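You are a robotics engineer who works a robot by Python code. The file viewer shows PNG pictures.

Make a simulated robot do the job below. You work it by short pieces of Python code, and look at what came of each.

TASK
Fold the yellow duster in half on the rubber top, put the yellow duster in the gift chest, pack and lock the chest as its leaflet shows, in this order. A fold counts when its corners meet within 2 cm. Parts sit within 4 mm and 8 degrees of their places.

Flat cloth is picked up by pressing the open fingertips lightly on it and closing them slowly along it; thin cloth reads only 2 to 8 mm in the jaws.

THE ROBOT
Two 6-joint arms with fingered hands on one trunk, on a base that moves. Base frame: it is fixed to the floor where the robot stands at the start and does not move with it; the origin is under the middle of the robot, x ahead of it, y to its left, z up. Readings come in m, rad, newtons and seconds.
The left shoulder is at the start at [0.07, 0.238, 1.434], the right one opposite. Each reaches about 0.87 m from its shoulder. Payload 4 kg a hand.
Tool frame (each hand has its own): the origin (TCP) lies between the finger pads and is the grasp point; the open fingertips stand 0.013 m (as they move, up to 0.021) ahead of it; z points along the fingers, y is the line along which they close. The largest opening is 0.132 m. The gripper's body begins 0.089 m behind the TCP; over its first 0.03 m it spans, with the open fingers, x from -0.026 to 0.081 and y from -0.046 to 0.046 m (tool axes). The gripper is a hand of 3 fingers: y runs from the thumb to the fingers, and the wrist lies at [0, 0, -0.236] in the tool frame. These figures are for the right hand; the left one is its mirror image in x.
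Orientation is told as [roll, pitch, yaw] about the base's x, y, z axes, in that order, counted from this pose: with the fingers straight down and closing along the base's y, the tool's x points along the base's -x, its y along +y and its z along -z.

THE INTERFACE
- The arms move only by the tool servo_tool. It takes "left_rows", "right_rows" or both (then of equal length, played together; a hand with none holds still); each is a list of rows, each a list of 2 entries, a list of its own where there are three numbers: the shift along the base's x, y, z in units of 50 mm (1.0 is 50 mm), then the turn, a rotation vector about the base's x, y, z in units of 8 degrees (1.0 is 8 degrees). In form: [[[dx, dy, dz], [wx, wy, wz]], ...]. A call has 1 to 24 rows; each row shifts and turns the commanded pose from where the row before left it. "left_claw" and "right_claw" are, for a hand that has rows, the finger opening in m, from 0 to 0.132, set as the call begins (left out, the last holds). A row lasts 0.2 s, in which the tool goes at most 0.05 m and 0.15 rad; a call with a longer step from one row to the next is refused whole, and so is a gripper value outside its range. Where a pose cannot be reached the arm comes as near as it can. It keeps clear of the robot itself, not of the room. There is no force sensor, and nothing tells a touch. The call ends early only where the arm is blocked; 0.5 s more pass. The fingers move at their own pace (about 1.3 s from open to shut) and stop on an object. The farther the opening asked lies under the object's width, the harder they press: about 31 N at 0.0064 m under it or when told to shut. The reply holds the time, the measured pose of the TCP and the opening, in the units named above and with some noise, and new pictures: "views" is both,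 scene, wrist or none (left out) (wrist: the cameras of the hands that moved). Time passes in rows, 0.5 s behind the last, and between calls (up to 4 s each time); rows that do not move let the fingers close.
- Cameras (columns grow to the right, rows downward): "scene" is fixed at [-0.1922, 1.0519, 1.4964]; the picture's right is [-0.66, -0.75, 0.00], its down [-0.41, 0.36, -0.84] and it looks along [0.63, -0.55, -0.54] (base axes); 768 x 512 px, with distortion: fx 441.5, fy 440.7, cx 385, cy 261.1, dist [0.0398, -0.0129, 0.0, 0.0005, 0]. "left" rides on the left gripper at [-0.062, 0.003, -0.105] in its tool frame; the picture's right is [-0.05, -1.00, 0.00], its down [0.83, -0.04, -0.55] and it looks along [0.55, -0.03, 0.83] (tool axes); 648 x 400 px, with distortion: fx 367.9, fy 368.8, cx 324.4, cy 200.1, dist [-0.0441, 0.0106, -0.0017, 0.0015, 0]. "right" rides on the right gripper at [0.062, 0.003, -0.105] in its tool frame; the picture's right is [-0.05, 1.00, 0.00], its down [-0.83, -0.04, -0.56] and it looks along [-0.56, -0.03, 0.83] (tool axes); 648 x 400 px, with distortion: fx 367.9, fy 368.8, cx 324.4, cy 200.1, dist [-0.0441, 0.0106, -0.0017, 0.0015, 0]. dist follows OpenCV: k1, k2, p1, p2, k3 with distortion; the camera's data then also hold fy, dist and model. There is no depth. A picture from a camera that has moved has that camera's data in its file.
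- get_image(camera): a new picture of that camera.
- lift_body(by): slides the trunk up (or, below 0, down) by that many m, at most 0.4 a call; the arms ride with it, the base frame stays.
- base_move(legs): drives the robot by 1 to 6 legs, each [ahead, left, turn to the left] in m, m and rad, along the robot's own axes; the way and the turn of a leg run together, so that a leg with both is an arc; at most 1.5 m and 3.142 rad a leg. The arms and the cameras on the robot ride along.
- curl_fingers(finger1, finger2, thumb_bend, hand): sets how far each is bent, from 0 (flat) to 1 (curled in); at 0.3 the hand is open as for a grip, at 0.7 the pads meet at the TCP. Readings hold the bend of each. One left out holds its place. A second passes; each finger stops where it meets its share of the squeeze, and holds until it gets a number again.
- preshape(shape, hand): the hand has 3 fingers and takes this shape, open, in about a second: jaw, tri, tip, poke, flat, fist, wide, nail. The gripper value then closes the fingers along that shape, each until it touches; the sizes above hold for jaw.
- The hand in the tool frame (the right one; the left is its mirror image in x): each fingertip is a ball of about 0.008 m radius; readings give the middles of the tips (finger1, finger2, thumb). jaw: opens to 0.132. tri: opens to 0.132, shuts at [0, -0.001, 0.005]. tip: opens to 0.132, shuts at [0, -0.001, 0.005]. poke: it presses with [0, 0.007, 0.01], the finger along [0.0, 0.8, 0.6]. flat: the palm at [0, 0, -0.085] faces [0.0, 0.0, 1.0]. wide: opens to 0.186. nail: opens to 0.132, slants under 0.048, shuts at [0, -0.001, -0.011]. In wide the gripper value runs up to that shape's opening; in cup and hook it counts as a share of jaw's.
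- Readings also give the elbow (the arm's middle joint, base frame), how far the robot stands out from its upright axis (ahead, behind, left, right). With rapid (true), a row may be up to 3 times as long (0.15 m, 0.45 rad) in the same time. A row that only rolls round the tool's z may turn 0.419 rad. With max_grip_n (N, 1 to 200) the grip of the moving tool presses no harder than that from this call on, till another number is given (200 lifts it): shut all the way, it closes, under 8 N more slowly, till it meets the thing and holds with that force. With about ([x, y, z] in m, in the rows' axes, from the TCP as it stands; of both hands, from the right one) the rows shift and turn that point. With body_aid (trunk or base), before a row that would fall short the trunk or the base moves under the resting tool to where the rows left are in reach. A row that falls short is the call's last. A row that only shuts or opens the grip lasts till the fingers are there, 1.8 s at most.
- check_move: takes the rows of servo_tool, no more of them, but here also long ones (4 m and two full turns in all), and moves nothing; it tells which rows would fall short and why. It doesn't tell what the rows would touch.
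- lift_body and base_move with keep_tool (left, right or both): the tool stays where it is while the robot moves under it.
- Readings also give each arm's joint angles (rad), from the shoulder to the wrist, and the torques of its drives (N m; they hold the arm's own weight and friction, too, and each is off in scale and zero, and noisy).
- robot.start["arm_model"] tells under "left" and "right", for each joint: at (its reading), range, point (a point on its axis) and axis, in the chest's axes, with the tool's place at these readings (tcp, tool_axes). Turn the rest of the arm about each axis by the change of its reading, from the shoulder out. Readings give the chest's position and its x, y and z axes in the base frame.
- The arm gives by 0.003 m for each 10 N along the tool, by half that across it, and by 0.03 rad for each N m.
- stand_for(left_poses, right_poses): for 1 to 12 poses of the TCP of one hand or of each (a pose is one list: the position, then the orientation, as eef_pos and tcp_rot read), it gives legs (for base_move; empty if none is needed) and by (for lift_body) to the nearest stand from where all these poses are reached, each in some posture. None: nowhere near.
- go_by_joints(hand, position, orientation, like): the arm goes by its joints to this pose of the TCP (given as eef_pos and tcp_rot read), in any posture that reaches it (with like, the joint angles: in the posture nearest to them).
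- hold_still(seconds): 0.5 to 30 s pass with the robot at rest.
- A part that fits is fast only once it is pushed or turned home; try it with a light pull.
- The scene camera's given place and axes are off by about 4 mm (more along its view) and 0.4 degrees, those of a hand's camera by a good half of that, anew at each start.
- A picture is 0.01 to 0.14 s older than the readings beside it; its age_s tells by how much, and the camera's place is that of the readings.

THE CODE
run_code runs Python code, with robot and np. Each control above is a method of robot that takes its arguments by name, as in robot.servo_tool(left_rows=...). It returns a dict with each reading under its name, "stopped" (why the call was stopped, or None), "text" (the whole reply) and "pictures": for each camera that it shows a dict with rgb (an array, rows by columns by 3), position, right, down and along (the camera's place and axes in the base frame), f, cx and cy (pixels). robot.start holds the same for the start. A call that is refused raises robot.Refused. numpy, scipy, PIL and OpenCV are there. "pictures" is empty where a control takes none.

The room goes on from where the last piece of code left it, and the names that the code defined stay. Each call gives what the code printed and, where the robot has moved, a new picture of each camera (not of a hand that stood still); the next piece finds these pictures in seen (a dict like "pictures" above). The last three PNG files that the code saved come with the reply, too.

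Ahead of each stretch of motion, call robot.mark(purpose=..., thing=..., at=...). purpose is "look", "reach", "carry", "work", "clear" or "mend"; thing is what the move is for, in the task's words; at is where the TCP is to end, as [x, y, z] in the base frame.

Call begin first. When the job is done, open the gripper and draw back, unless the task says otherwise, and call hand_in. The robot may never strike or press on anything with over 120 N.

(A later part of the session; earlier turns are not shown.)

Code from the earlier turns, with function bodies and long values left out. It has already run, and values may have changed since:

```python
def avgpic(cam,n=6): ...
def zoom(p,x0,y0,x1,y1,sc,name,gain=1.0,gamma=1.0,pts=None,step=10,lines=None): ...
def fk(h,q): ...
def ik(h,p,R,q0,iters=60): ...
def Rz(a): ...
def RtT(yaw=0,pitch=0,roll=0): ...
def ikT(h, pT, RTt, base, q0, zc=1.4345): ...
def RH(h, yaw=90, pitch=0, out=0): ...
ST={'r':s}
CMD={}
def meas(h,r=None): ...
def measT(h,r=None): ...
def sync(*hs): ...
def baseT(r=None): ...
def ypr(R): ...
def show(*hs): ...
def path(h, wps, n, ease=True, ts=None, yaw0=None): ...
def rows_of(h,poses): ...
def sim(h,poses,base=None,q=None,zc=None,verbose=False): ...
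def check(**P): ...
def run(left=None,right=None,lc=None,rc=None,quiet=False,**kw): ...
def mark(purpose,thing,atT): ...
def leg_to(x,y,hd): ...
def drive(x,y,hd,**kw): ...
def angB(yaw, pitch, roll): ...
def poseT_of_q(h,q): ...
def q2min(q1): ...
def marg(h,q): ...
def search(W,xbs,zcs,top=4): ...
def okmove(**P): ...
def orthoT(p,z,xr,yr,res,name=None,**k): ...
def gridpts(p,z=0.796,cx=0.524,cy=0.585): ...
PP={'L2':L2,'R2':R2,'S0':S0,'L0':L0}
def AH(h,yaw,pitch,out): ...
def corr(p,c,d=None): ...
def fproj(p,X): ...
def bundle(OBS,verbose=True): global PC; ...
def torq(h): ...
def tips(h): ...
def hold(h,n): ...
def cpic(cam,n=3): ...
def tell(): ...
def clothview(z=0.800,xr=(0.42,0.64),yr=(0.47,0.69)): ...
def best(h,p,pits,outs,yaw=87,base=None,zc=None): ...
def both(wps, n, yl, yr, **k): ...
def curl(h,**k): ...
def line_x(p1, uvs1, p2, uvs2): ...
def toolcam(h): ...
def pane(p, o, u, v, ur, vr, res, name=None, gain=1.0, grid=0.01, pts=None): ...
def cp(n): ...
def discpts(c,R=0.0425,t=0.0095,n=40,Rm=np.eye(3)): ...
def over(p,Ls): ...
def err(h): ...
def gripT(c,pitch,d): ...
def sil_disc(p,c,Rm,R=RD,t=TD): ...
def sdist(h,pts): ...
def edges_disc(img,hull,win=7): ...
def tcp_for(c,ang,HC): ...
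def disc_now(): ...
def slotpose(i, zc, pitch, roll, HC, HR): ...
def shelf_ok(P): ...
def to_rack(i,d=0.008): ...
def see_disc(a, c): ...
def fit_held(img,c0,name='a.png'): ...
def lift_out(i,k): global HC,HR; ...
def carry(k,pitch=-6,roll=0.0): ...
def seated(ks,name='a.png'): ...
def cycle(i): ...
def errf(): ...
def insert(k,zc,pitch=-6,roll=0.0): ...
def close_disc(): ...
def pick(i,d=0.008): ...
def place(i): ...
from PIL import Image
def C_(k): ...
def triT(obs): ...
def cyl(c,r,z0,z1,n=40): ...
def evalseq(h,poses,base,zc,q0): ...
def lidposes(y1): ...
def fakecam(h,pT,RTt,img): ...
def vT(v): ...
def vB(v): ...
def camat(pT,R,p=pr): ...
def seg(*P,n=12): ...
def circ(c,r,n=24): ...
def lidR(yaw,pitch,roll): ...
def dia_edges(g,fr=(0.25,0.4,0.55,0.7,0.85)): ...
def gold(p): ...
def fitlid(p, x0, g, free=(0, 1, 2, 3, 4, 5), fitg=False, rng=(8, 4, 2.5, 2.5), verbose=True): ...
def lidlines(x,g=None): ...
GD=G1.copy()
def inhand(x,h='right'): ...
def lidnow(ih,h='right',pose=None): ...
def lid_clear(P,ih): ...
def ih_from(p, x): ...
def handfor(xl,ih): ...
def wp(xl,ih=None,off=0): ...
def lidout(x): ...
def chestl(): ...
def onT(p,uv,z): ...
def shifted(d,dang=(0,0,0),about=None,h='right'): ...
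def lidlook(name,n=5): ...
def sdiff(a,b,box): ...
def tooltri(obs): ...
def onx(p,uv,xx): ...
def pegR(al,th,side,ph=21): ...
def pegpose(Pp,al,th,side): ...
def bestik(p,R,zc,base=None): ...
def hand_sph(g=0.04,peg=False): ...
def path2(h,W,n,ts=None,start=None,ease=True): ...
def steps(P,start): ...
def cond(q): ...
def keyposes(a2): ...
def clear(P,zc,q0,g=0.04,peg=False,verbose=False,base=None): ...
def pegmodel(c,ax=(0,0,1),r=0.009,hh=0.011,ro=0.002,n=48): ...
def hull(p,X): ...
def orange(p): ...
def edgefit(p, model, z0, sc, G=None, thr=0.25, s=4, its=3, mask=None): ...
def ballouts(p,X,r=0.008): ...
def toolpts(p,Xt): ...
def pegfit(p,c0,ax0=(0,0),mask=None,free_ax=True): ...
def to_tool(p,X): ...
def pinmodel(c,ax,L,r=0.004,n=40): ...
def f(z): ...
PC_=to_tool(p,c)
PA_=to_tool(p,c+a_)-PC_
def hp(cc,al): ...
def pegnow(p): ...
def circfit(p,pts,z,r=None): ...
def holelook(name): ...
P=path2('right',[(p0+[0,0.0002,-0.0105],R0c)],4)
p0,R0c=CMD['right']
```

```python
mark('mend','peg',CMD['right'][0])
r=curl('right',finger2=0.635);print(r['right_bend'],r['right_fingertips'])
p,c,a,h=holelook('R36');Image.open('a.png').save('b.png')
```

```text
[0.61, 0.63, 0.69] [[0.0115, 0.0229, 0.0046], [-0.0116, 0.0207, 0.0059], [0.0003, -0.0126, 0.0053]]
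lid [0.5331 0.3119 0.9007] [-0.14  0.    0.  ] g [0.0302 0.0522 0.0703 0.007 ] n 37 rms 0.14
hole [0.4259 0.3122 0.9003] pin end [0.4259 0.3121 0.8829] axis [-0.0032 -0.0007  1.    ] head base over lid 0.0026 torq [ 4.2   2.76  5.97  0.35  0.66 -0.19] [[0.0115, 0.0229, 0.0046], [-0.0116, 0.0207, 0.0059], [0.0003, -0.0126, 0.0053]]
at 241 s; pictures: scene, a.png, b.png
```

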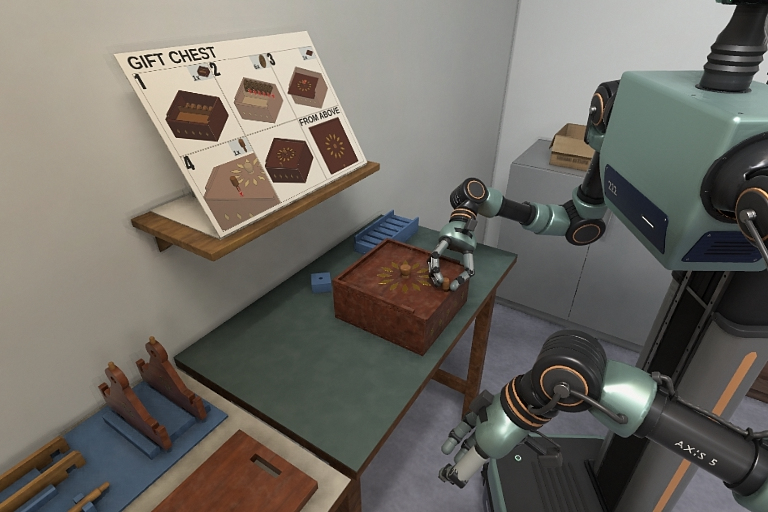

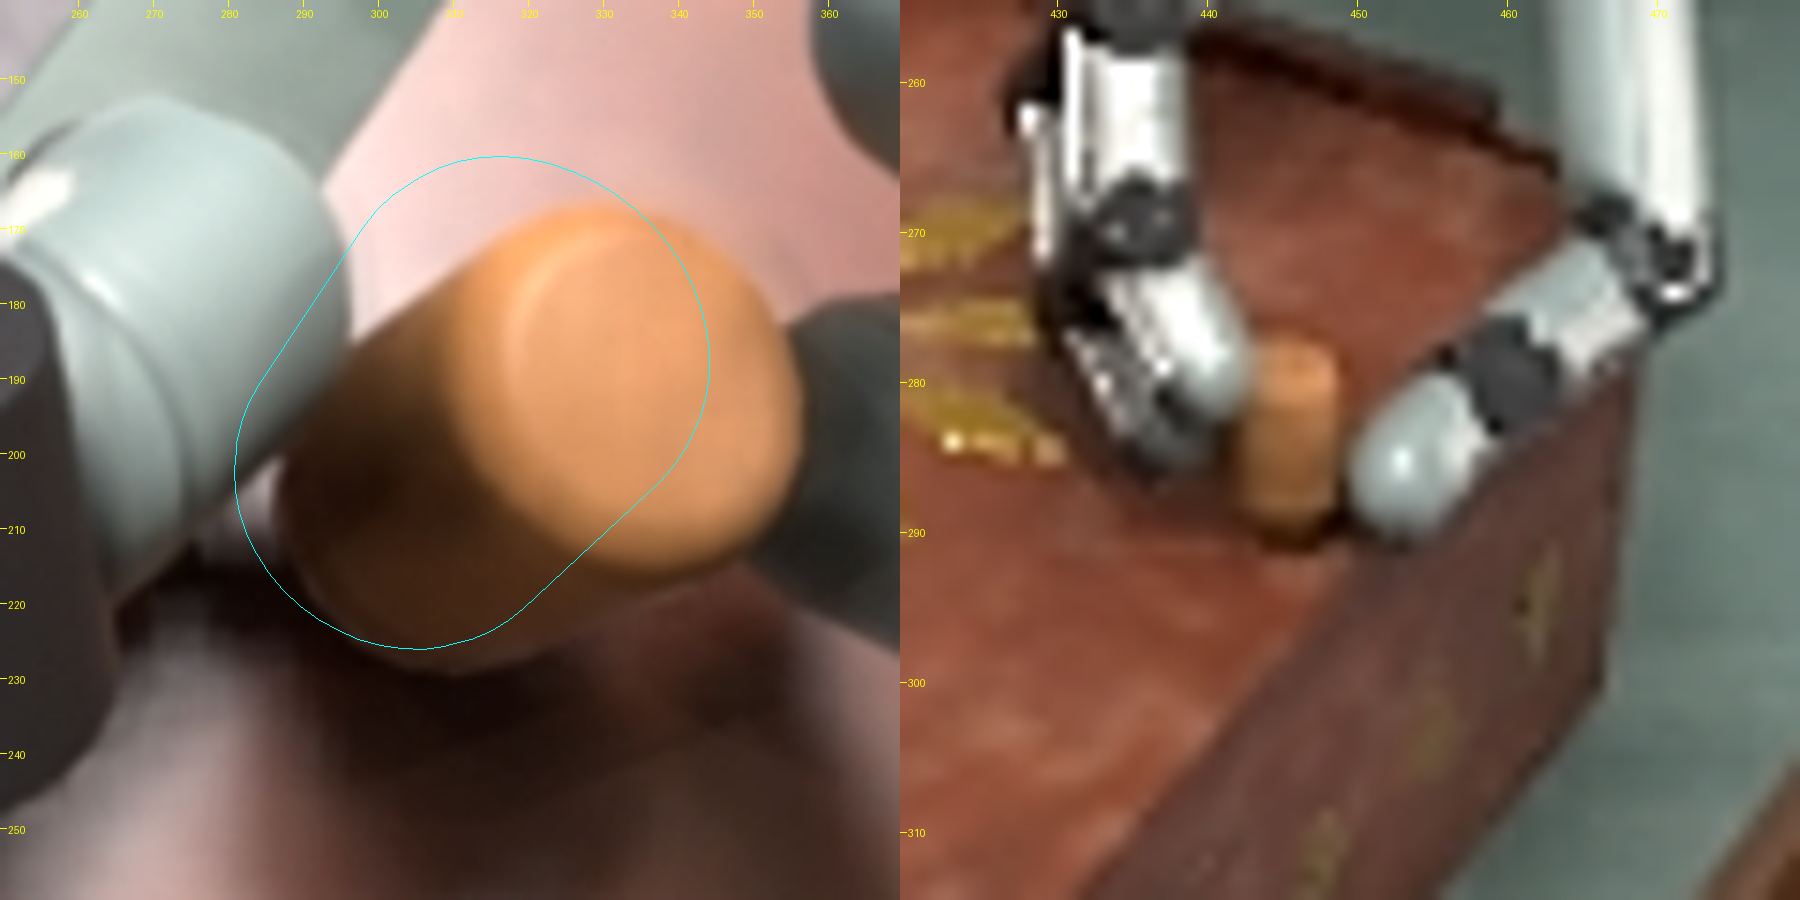

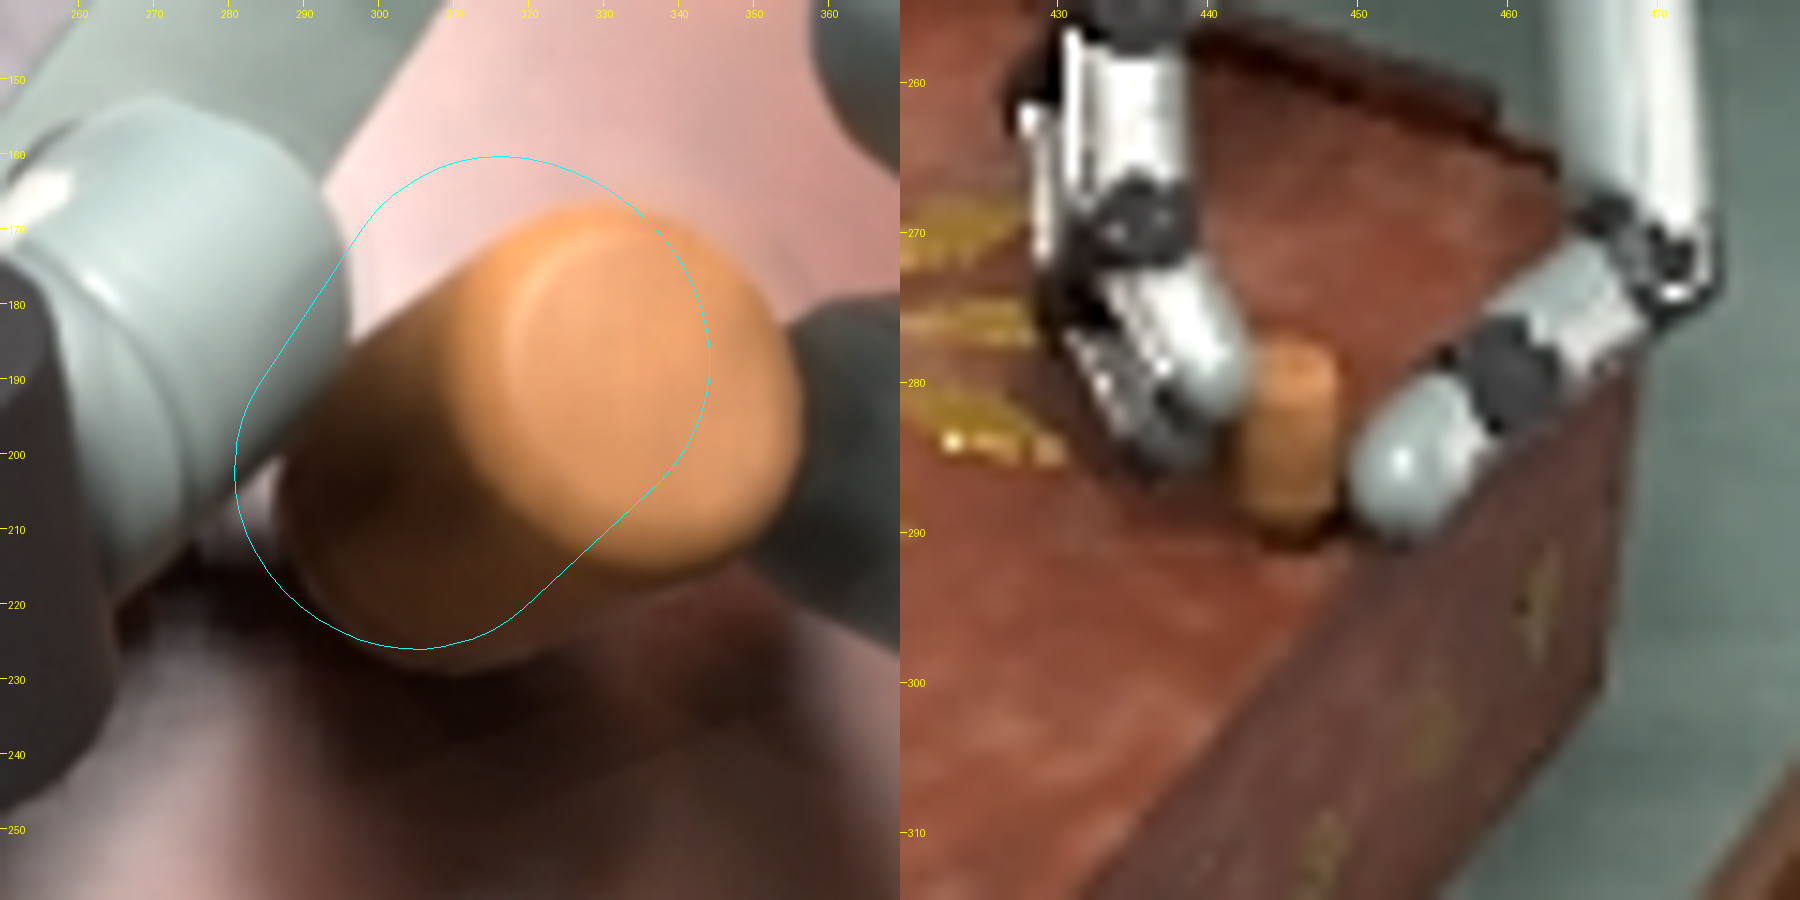

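```python
r=curl('right',thumb_bend=0.63);print(r['right_bend'],r['right_fingertips'])
p,c,a,h=holelook('R37')
```

```text
[0.61, 0.63, 0.63] [[0.0115, 0.0229, 0.0046], [-0.0116, 0.0207, 0.0059], [0.0004, -0.0195, 0.0043]]
lid [0.5331 0.312  0.9008] [-0.15  0.    0.  ] g [0.0302 0.0522 0.0703 0.007 ] n 38 rms 0.10
hole [0.4259 0.3123 0.9004] pin end [0.4258 0.3121 0.8829] axis [-0.0031 -0.0005  1.    ] head base over lid 0.0025 torq [ 4.38  2.01  6.2   0.45  0.7  -0.19] [[0.0115, 0.0229, 0.0046], [-0.0116, 0.0207, 0.0059], [0.0004, -0.0195, 0.0043]]
at 242 s; pictures: scene, right, a.png
```

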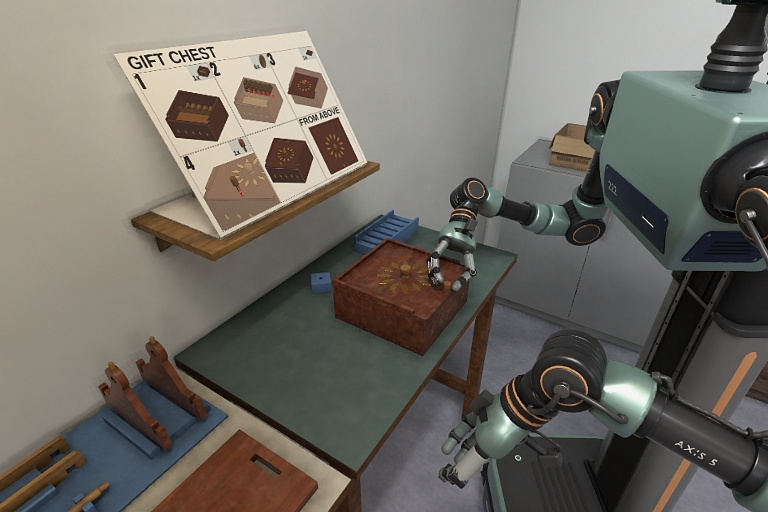

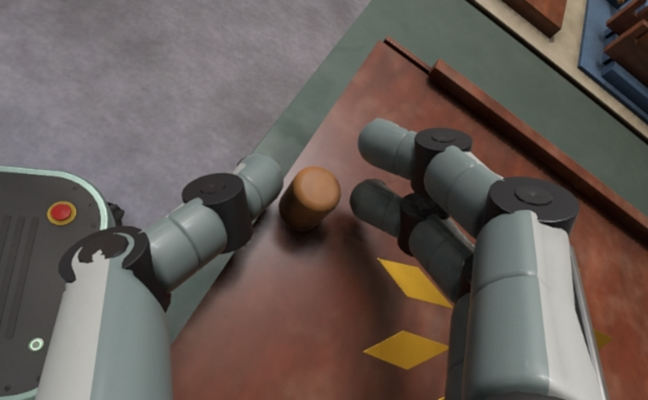

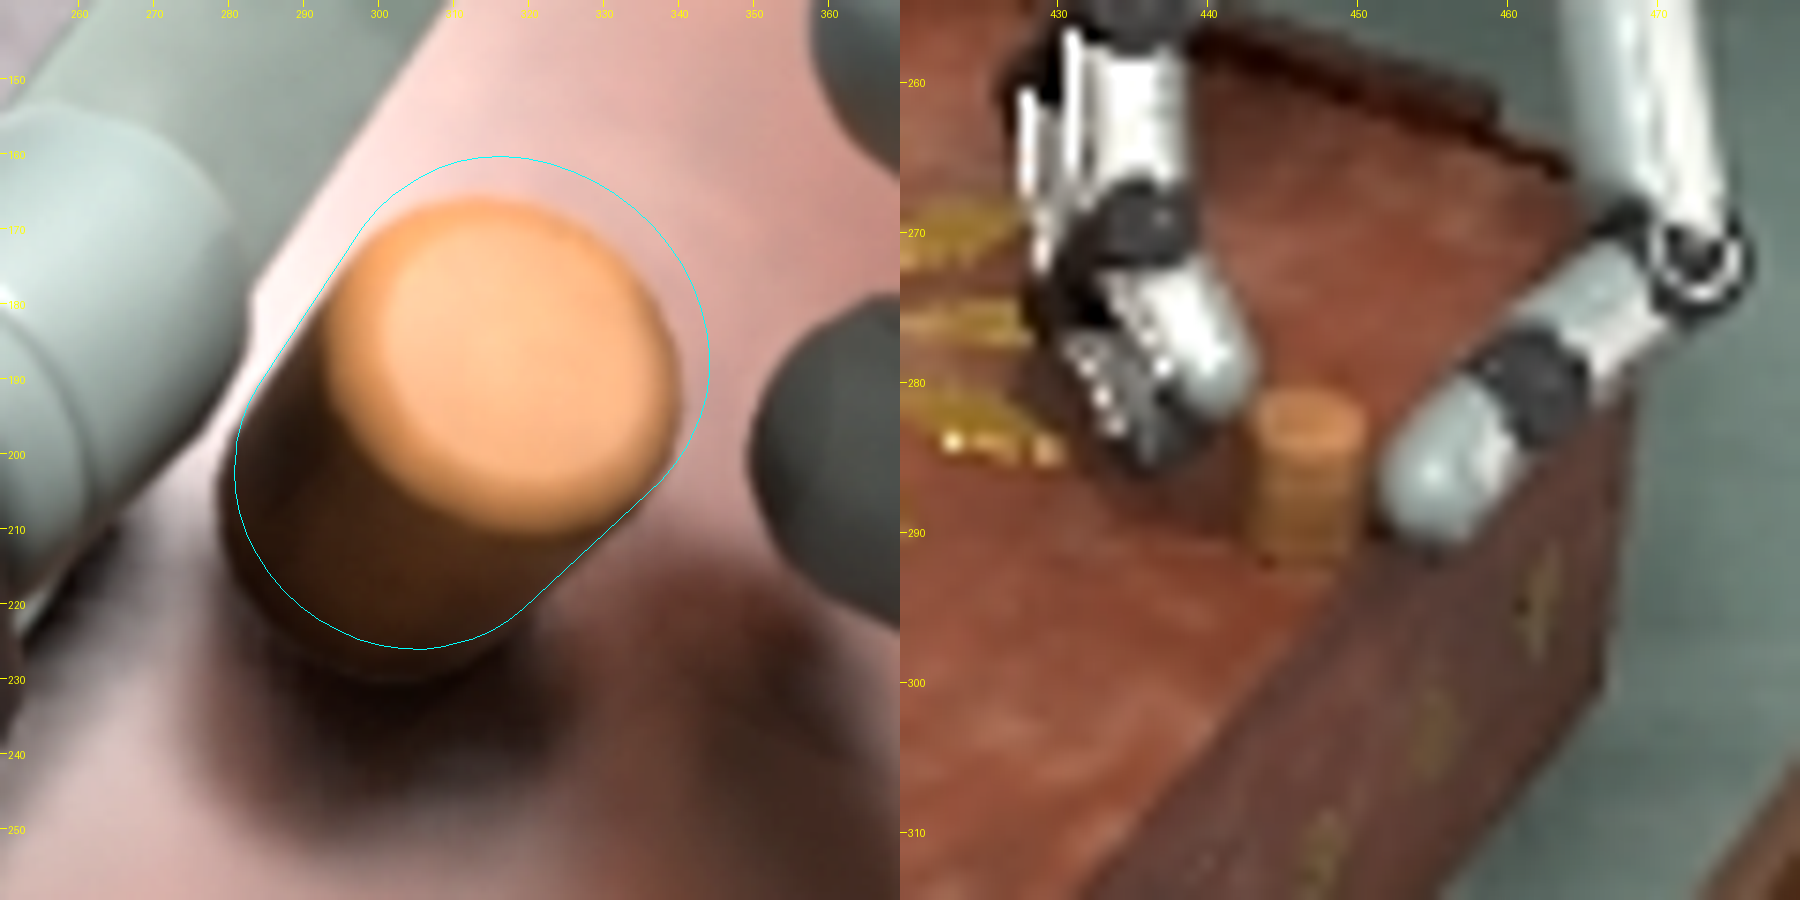

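```python
run(right=hold('right',1),max_grip_n=32,quiet=True)
r=curl('right',finger2=0.72,thumb_bend=0.675);print(r['right_bend'],r['right_fingertips'])
p,c,a,h=holelook('R38')
```

```text
[0.61, 0.68, 0.68] [[0.0115, 0.0229, 0.0046], [-0.0115, 0.0111, 0.0059], [0.0006, -0.015, 0.0061]]
lid [0.5333 0.3121 0.9005] [-0.13  0.    0.  ] g [0.0302 0.0522 0.0703 0.007 ] n 31 rms 0.45
hole [0.4261 0.3123 0.9001] pin end [0.4256 0.3119 0.8831] axis [-0.0034 -0.0004  1.    ] head base over lid 0.0031 torq [ 3.99  1.76  5.56  0.2   0.63 -0.16] [[0.0115, 0.0229, 0.0046], [-0.0115, 0.0111, 0.0059], [0.0006, -0.015, 0.0061]]
at 244 s; pictures: scene, right, a.png
```

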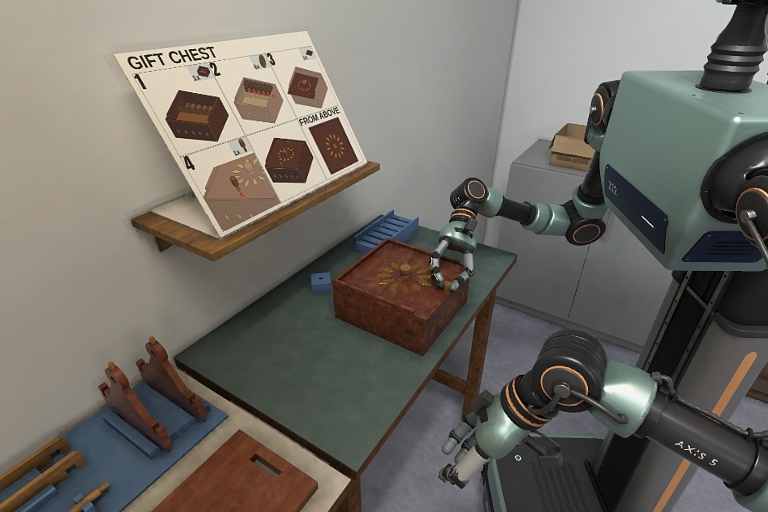

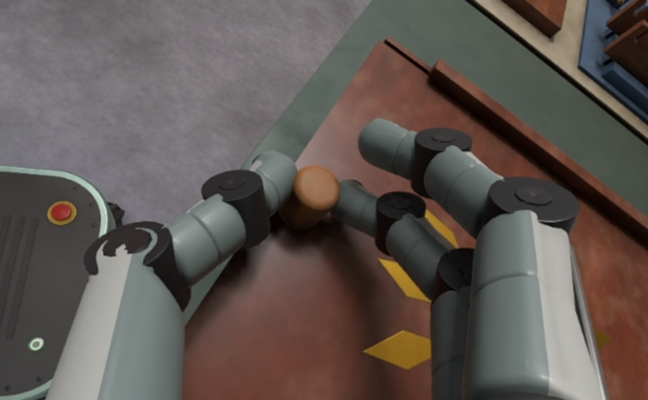

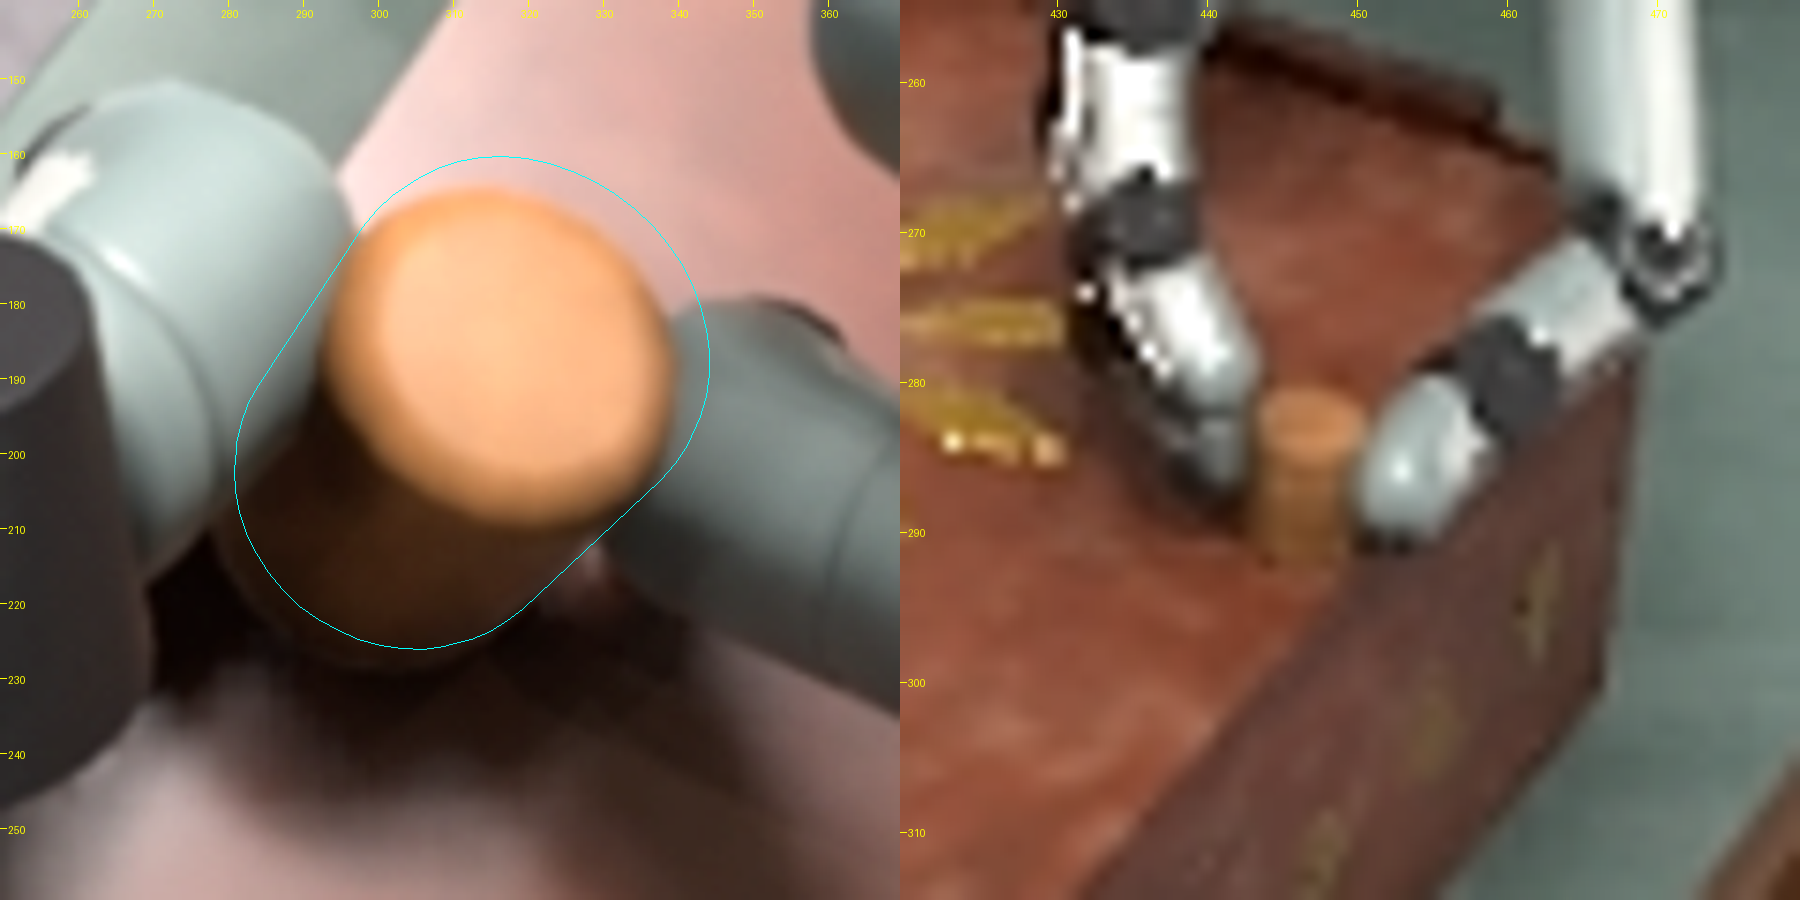

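```python
PC_=PC_-0.0041*PA_+np.array([0.0002,-0.0002,0])
PSEAT=CMD['right']
p0,R0c=CMD['right']
run(right=path2('right',[(p0+[0,0,0.026],R0c)],4))
p,c,a,h=holelook('R39')
zoom(p,255,190,325,250,14,'b.png',gain=2.0,step=5,lines=[fproj(p,circ(c-0.0312*a,0.0038)),fproj(p,circ(h,0.0054))])
```

```text
t 244.8 stopped None base [ 0.0235  0.173  31.8993] zc 1.2703
right T [0.4241 0.3101 0.9507] err [-1.  -1.4 -0.7] ypr [-36.   22.6  55.9] gap 0.0243 q [-0.133  0.293  2.178  1.194 -1.435  0.155]
lid [0.5328 0.3119 0.9028] [-0.06  0.    0.  ] g [0.0302 0.0522 0.0703 0.007 ] n 45 rms 0.14
hole [0.4256 0.312  0.9024] pin end [0.4252 0.3112 0.9071] axis [-0.0036  0.0001  1.    ] head base over lid 0.0247 torq [ 4.67  1.67  6.02  0.35  0.61 -0.2 ] [[0.0115, 0.0229, 0.0046], [-0.0115, 0.0111, 0.0059], [0.0006, -0.015, 0.0061]]
at 245 s; pictures: scene, right, a.png, b.png
```

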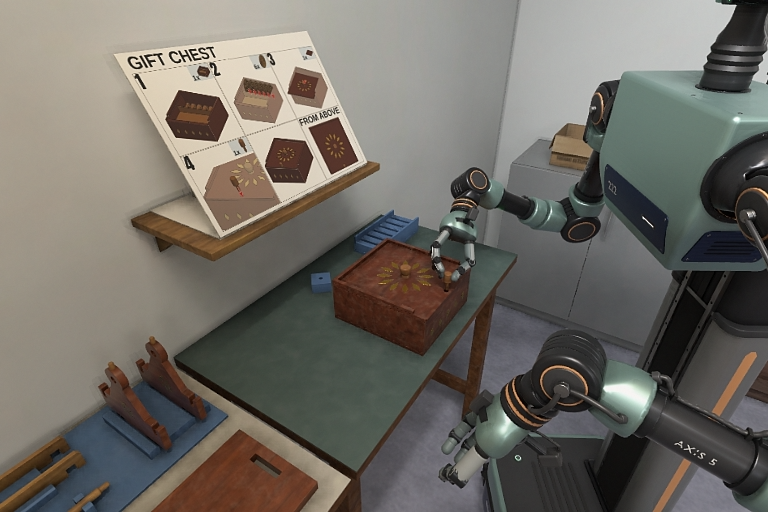

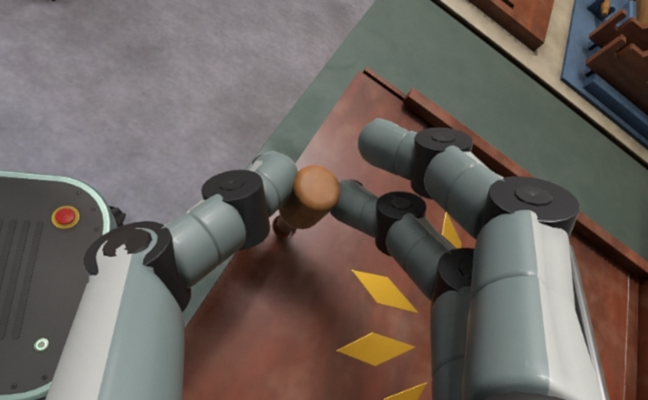

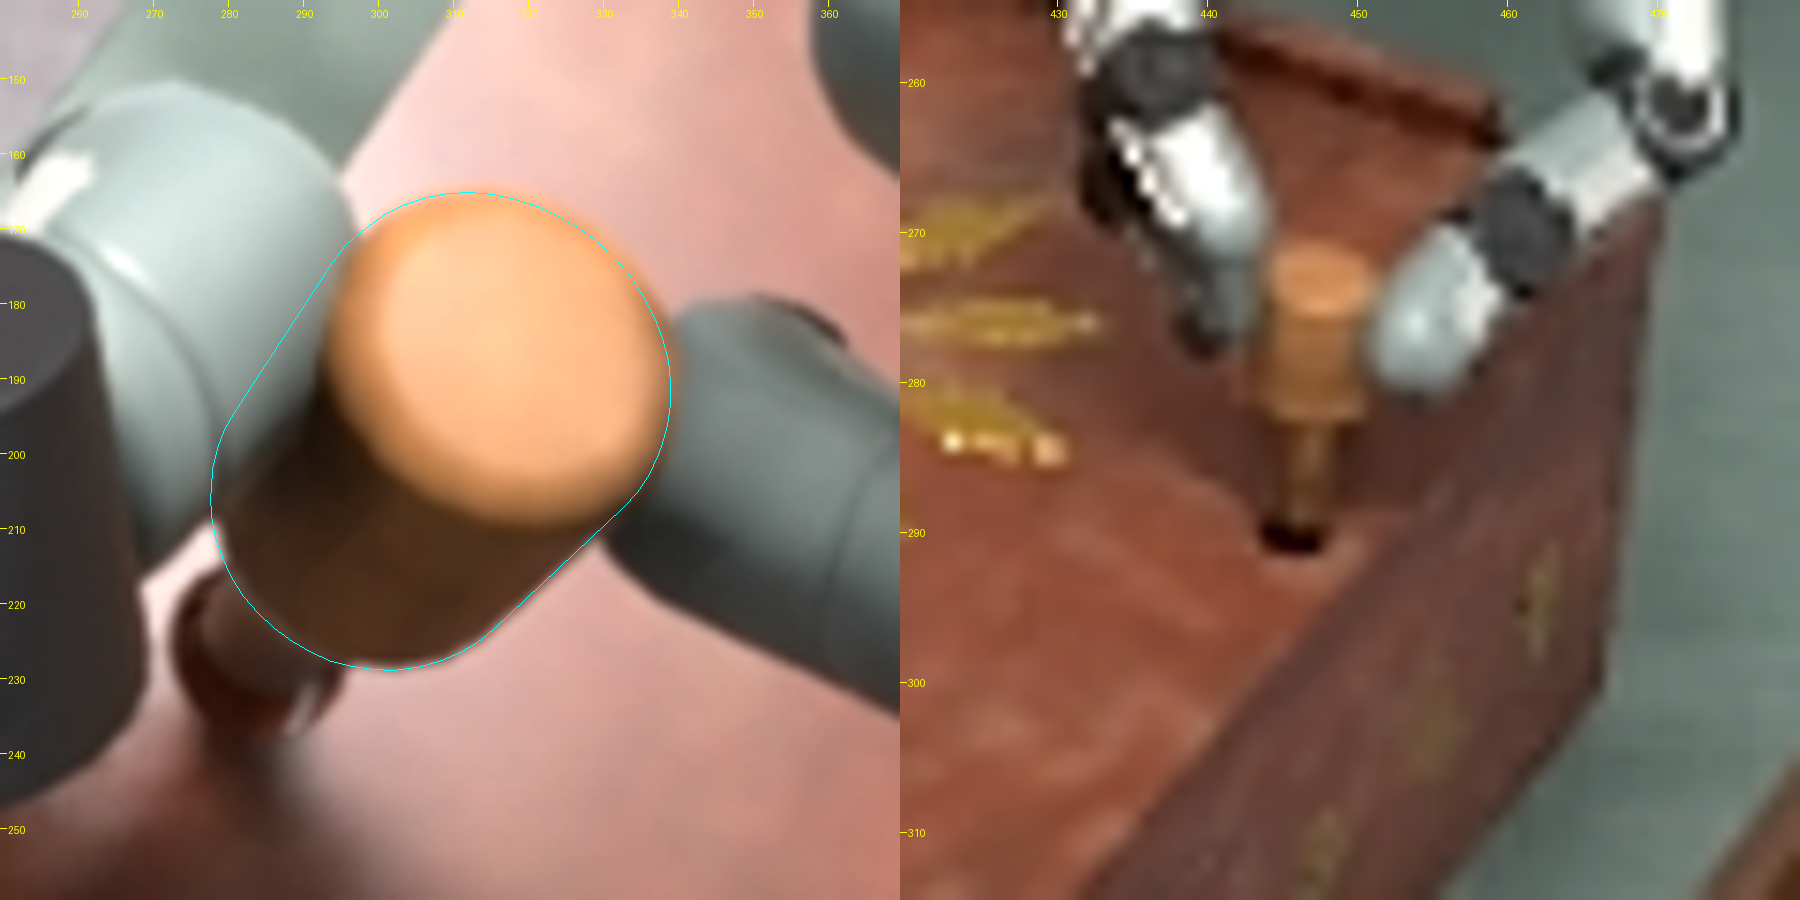

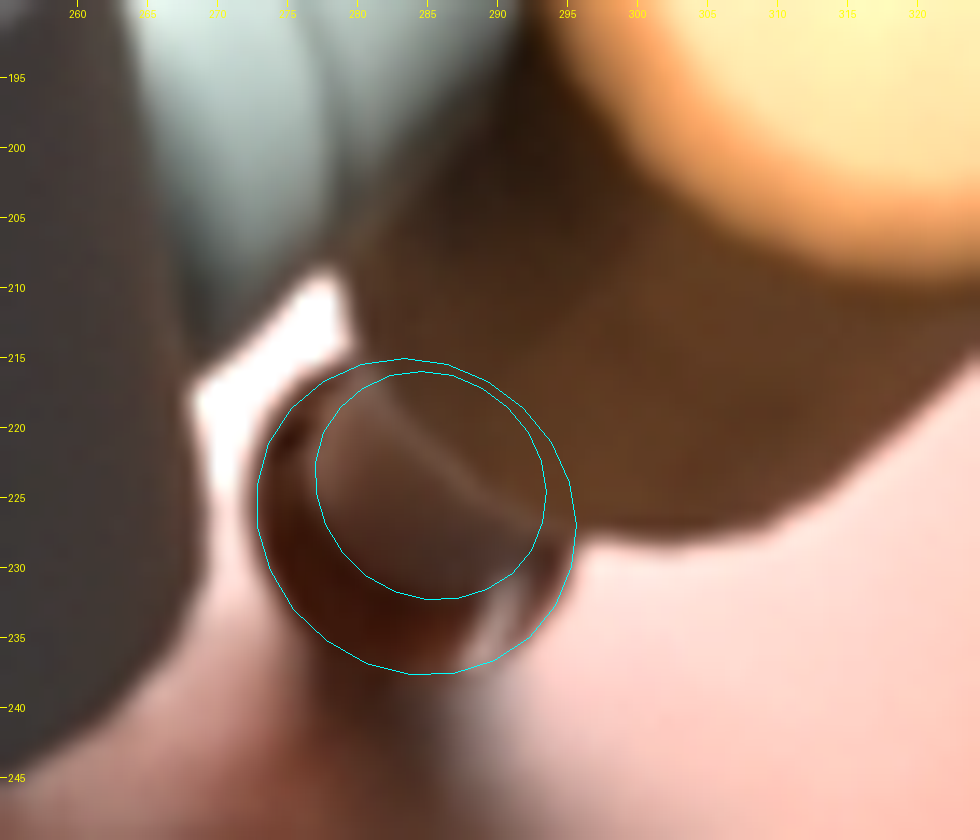

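```python
p0,R0c=CMD['right'];mark('work','peg',p0+[0,0,-0.03])
P=[(p0+[0.0002,0.0004,-d],R0c) for d in (0.004,0.011,0.019,0.026,0.033)]
T0=torq('right')
run(right=P)
p,c,a,h=holelook('R40');print(T0,torq('right')-T0)
```

```text
t 246.3 stopped None base [ 0.0234  0.1731 31.8993] zc 1.2706
right T [0.4234 0.3105 0.9225] err [-1.9 -1.4  4.1] ypr [-35.5  22.9  56.4] gap 0.0226 q [-0.164  0.26   2.107  1.183 -1.401  0.052]
lid [0.5315 0.3113 0.9009] [-0.17  0.    0.  ] g [0.0302 0.0522 0.0703 0.007 ] n 32 rms 0.39
hole [0.4243 0.3116 0.9005] pin end [0.4226 0.3119 0.877 ] axis [-0.0057 -0.0104  0.9999] head base over lid -0.0035 torq [ 0.85  4.68  1.96 -1.73  0.13 -0.18] [[0.0115, 0.0229, 0.0046], [-0.0123, 0.0129, 0.0055], [-0.0004, -0.0133, 0.0049]]
[ 4.67  1.67  6.02  0.35  0.61 -0.2 ] [-3.82  3.01 -4.06 -2.08 -0.48  0.02]
at 246 s; pictures: scene, right, a.png
```

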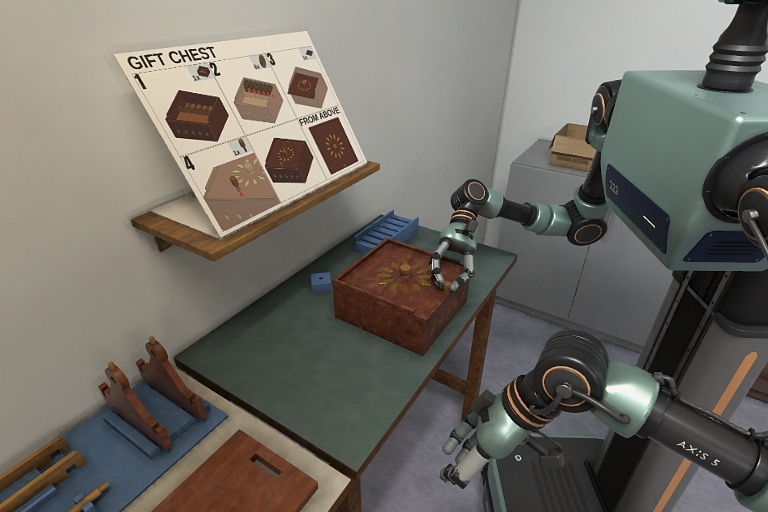

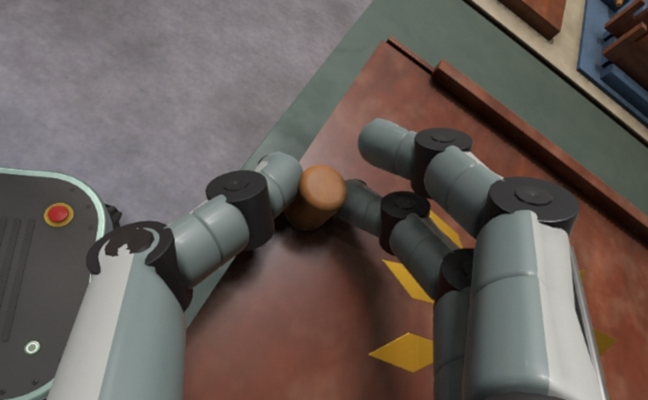

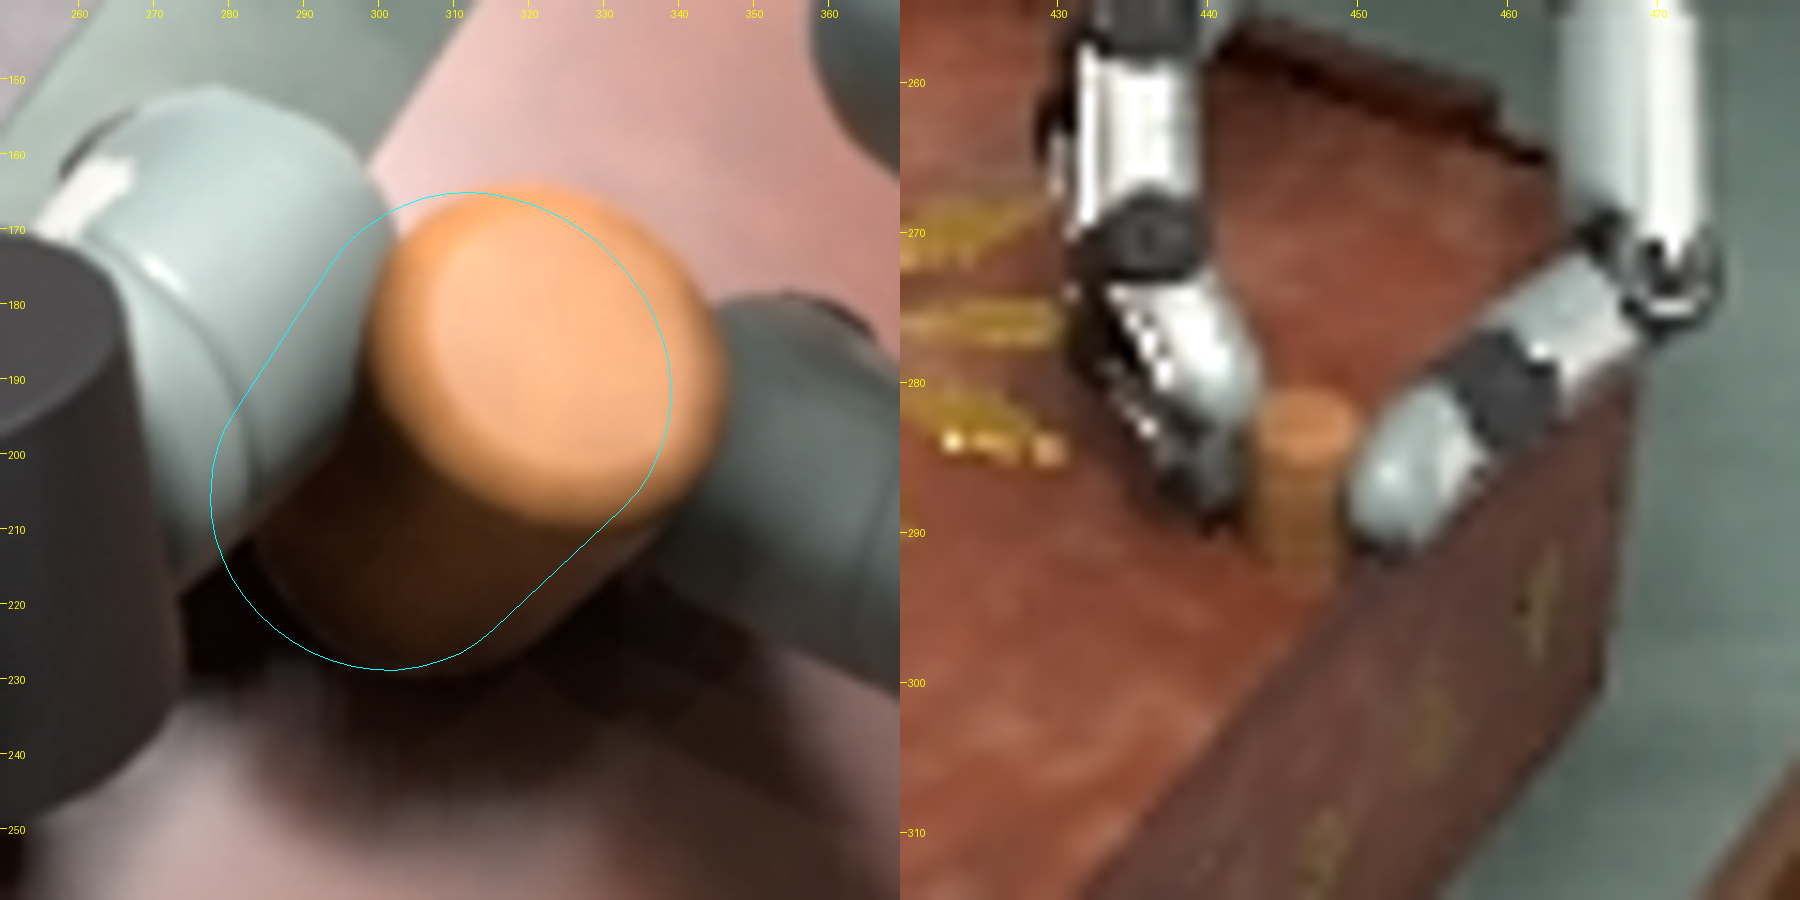

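```python
p1,R0c=CMD['right']
run(right=path2('right',[(p1+[0,0,-0.004],R0c)],2))
p,c,a,h=holelook('R41');print(torq('right')-T0);Image.open('a.png').save('b.png')
run(right=path2('right',[(p1+[0,0,0.0065],R0c)],3))
p,c,a,h=holelook('R42');print(torq('right')-T0)
def pegtop(s):
    a=s['rgb'][272:288,446:449].astype(float).mean(1)[:,1];g=np.diff(a);j=g[:12].argmax();w=np.maximum(g[j-1:j+2],0);return round(272.5+(w*np.arange(j-1,j+2)).sum()/w.sum(),2)
print({k:pegtop(PP[k]) for k in ('S32','S33','S34','S35','S37','S38','S40','S41','S42')})
```

```text
t 247.2 stopped None base [ 0.0235  0.173  31.8993] zc 1.2706
right T [0.4233 0.3118 0.9184] err [-2.  -0.1  4. ] ypr [-35.6  22.6  56.3] gap 0.0256 q [-0.168  0.253  2.098  1.178 -1.398  0.038]
lid [0.5314 0.3119 0.9021] [0.14 0.   0.  ] g [0.0302 0.0522 0.0703 0.007 ] n 26 rms 0.39
hole [0.4242 0.3117 0.9017] pin end [0.4231 0.313  0.8737] axis [-0.0081 -0.0093  0.9999] head base over lid -0.008 torq [ 1.42  4.24  2.38 -1.42 -0.03 -0.09] [[0.0115, 0.0229, 0.0046], [-0.0114, 0.01, 0.004], [-0.0002, -0.0177, 0.0025]]
[-3.25  2.57 -3.64 -1.77 -0.64  0.11]
t 248.3 stopped None base [ 0.0235  0.173  31.8993] zc 1.2705
right T [0.4246 0.3113 0.9235] err [-0.7 -0.6 -1.4] ypr [-35.7  22.8  55.8] gap 0.025 q [-0.161  0.262  2.115  1.178 -1.41   0.068]
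lid [0.5336 0.3108 0.9016] [-0.27  0.    0.  ] g [0.0302 0.0522 0.0703 0.007 ] n 32 rms 0.41
hole [0.4264 0.3113 0.9012] pin end [0.4262 0.3112 0.8789] axis [-0.0042 -0.0025  1.    ] head base over lid -0.0023 torq [ 5.17  2.58  5.54  0.47  0.64 -0.12] [[0.0115, 0.0229, 0.0046], [-0.0122, 0.0104, 0.0052], [0.0001, -0.0163, 0.0029]]
[ 0.5   0.91 -0.48  0.12  0.03  0.08]
{'S32': np.float64(276.92), 'S33': np.float64(280.26), 'S34': np.float64(280.26), 'S35': np.float64(277.62), 'S37': np.float64(280.53), 'S38': np.float64(280.48), 'S40': np.float64(280.55), 'S41': np.float64(279.97), 'S42': np.float64(277.33)}
at 248 s; pictures: scene, b.png, a.png
```

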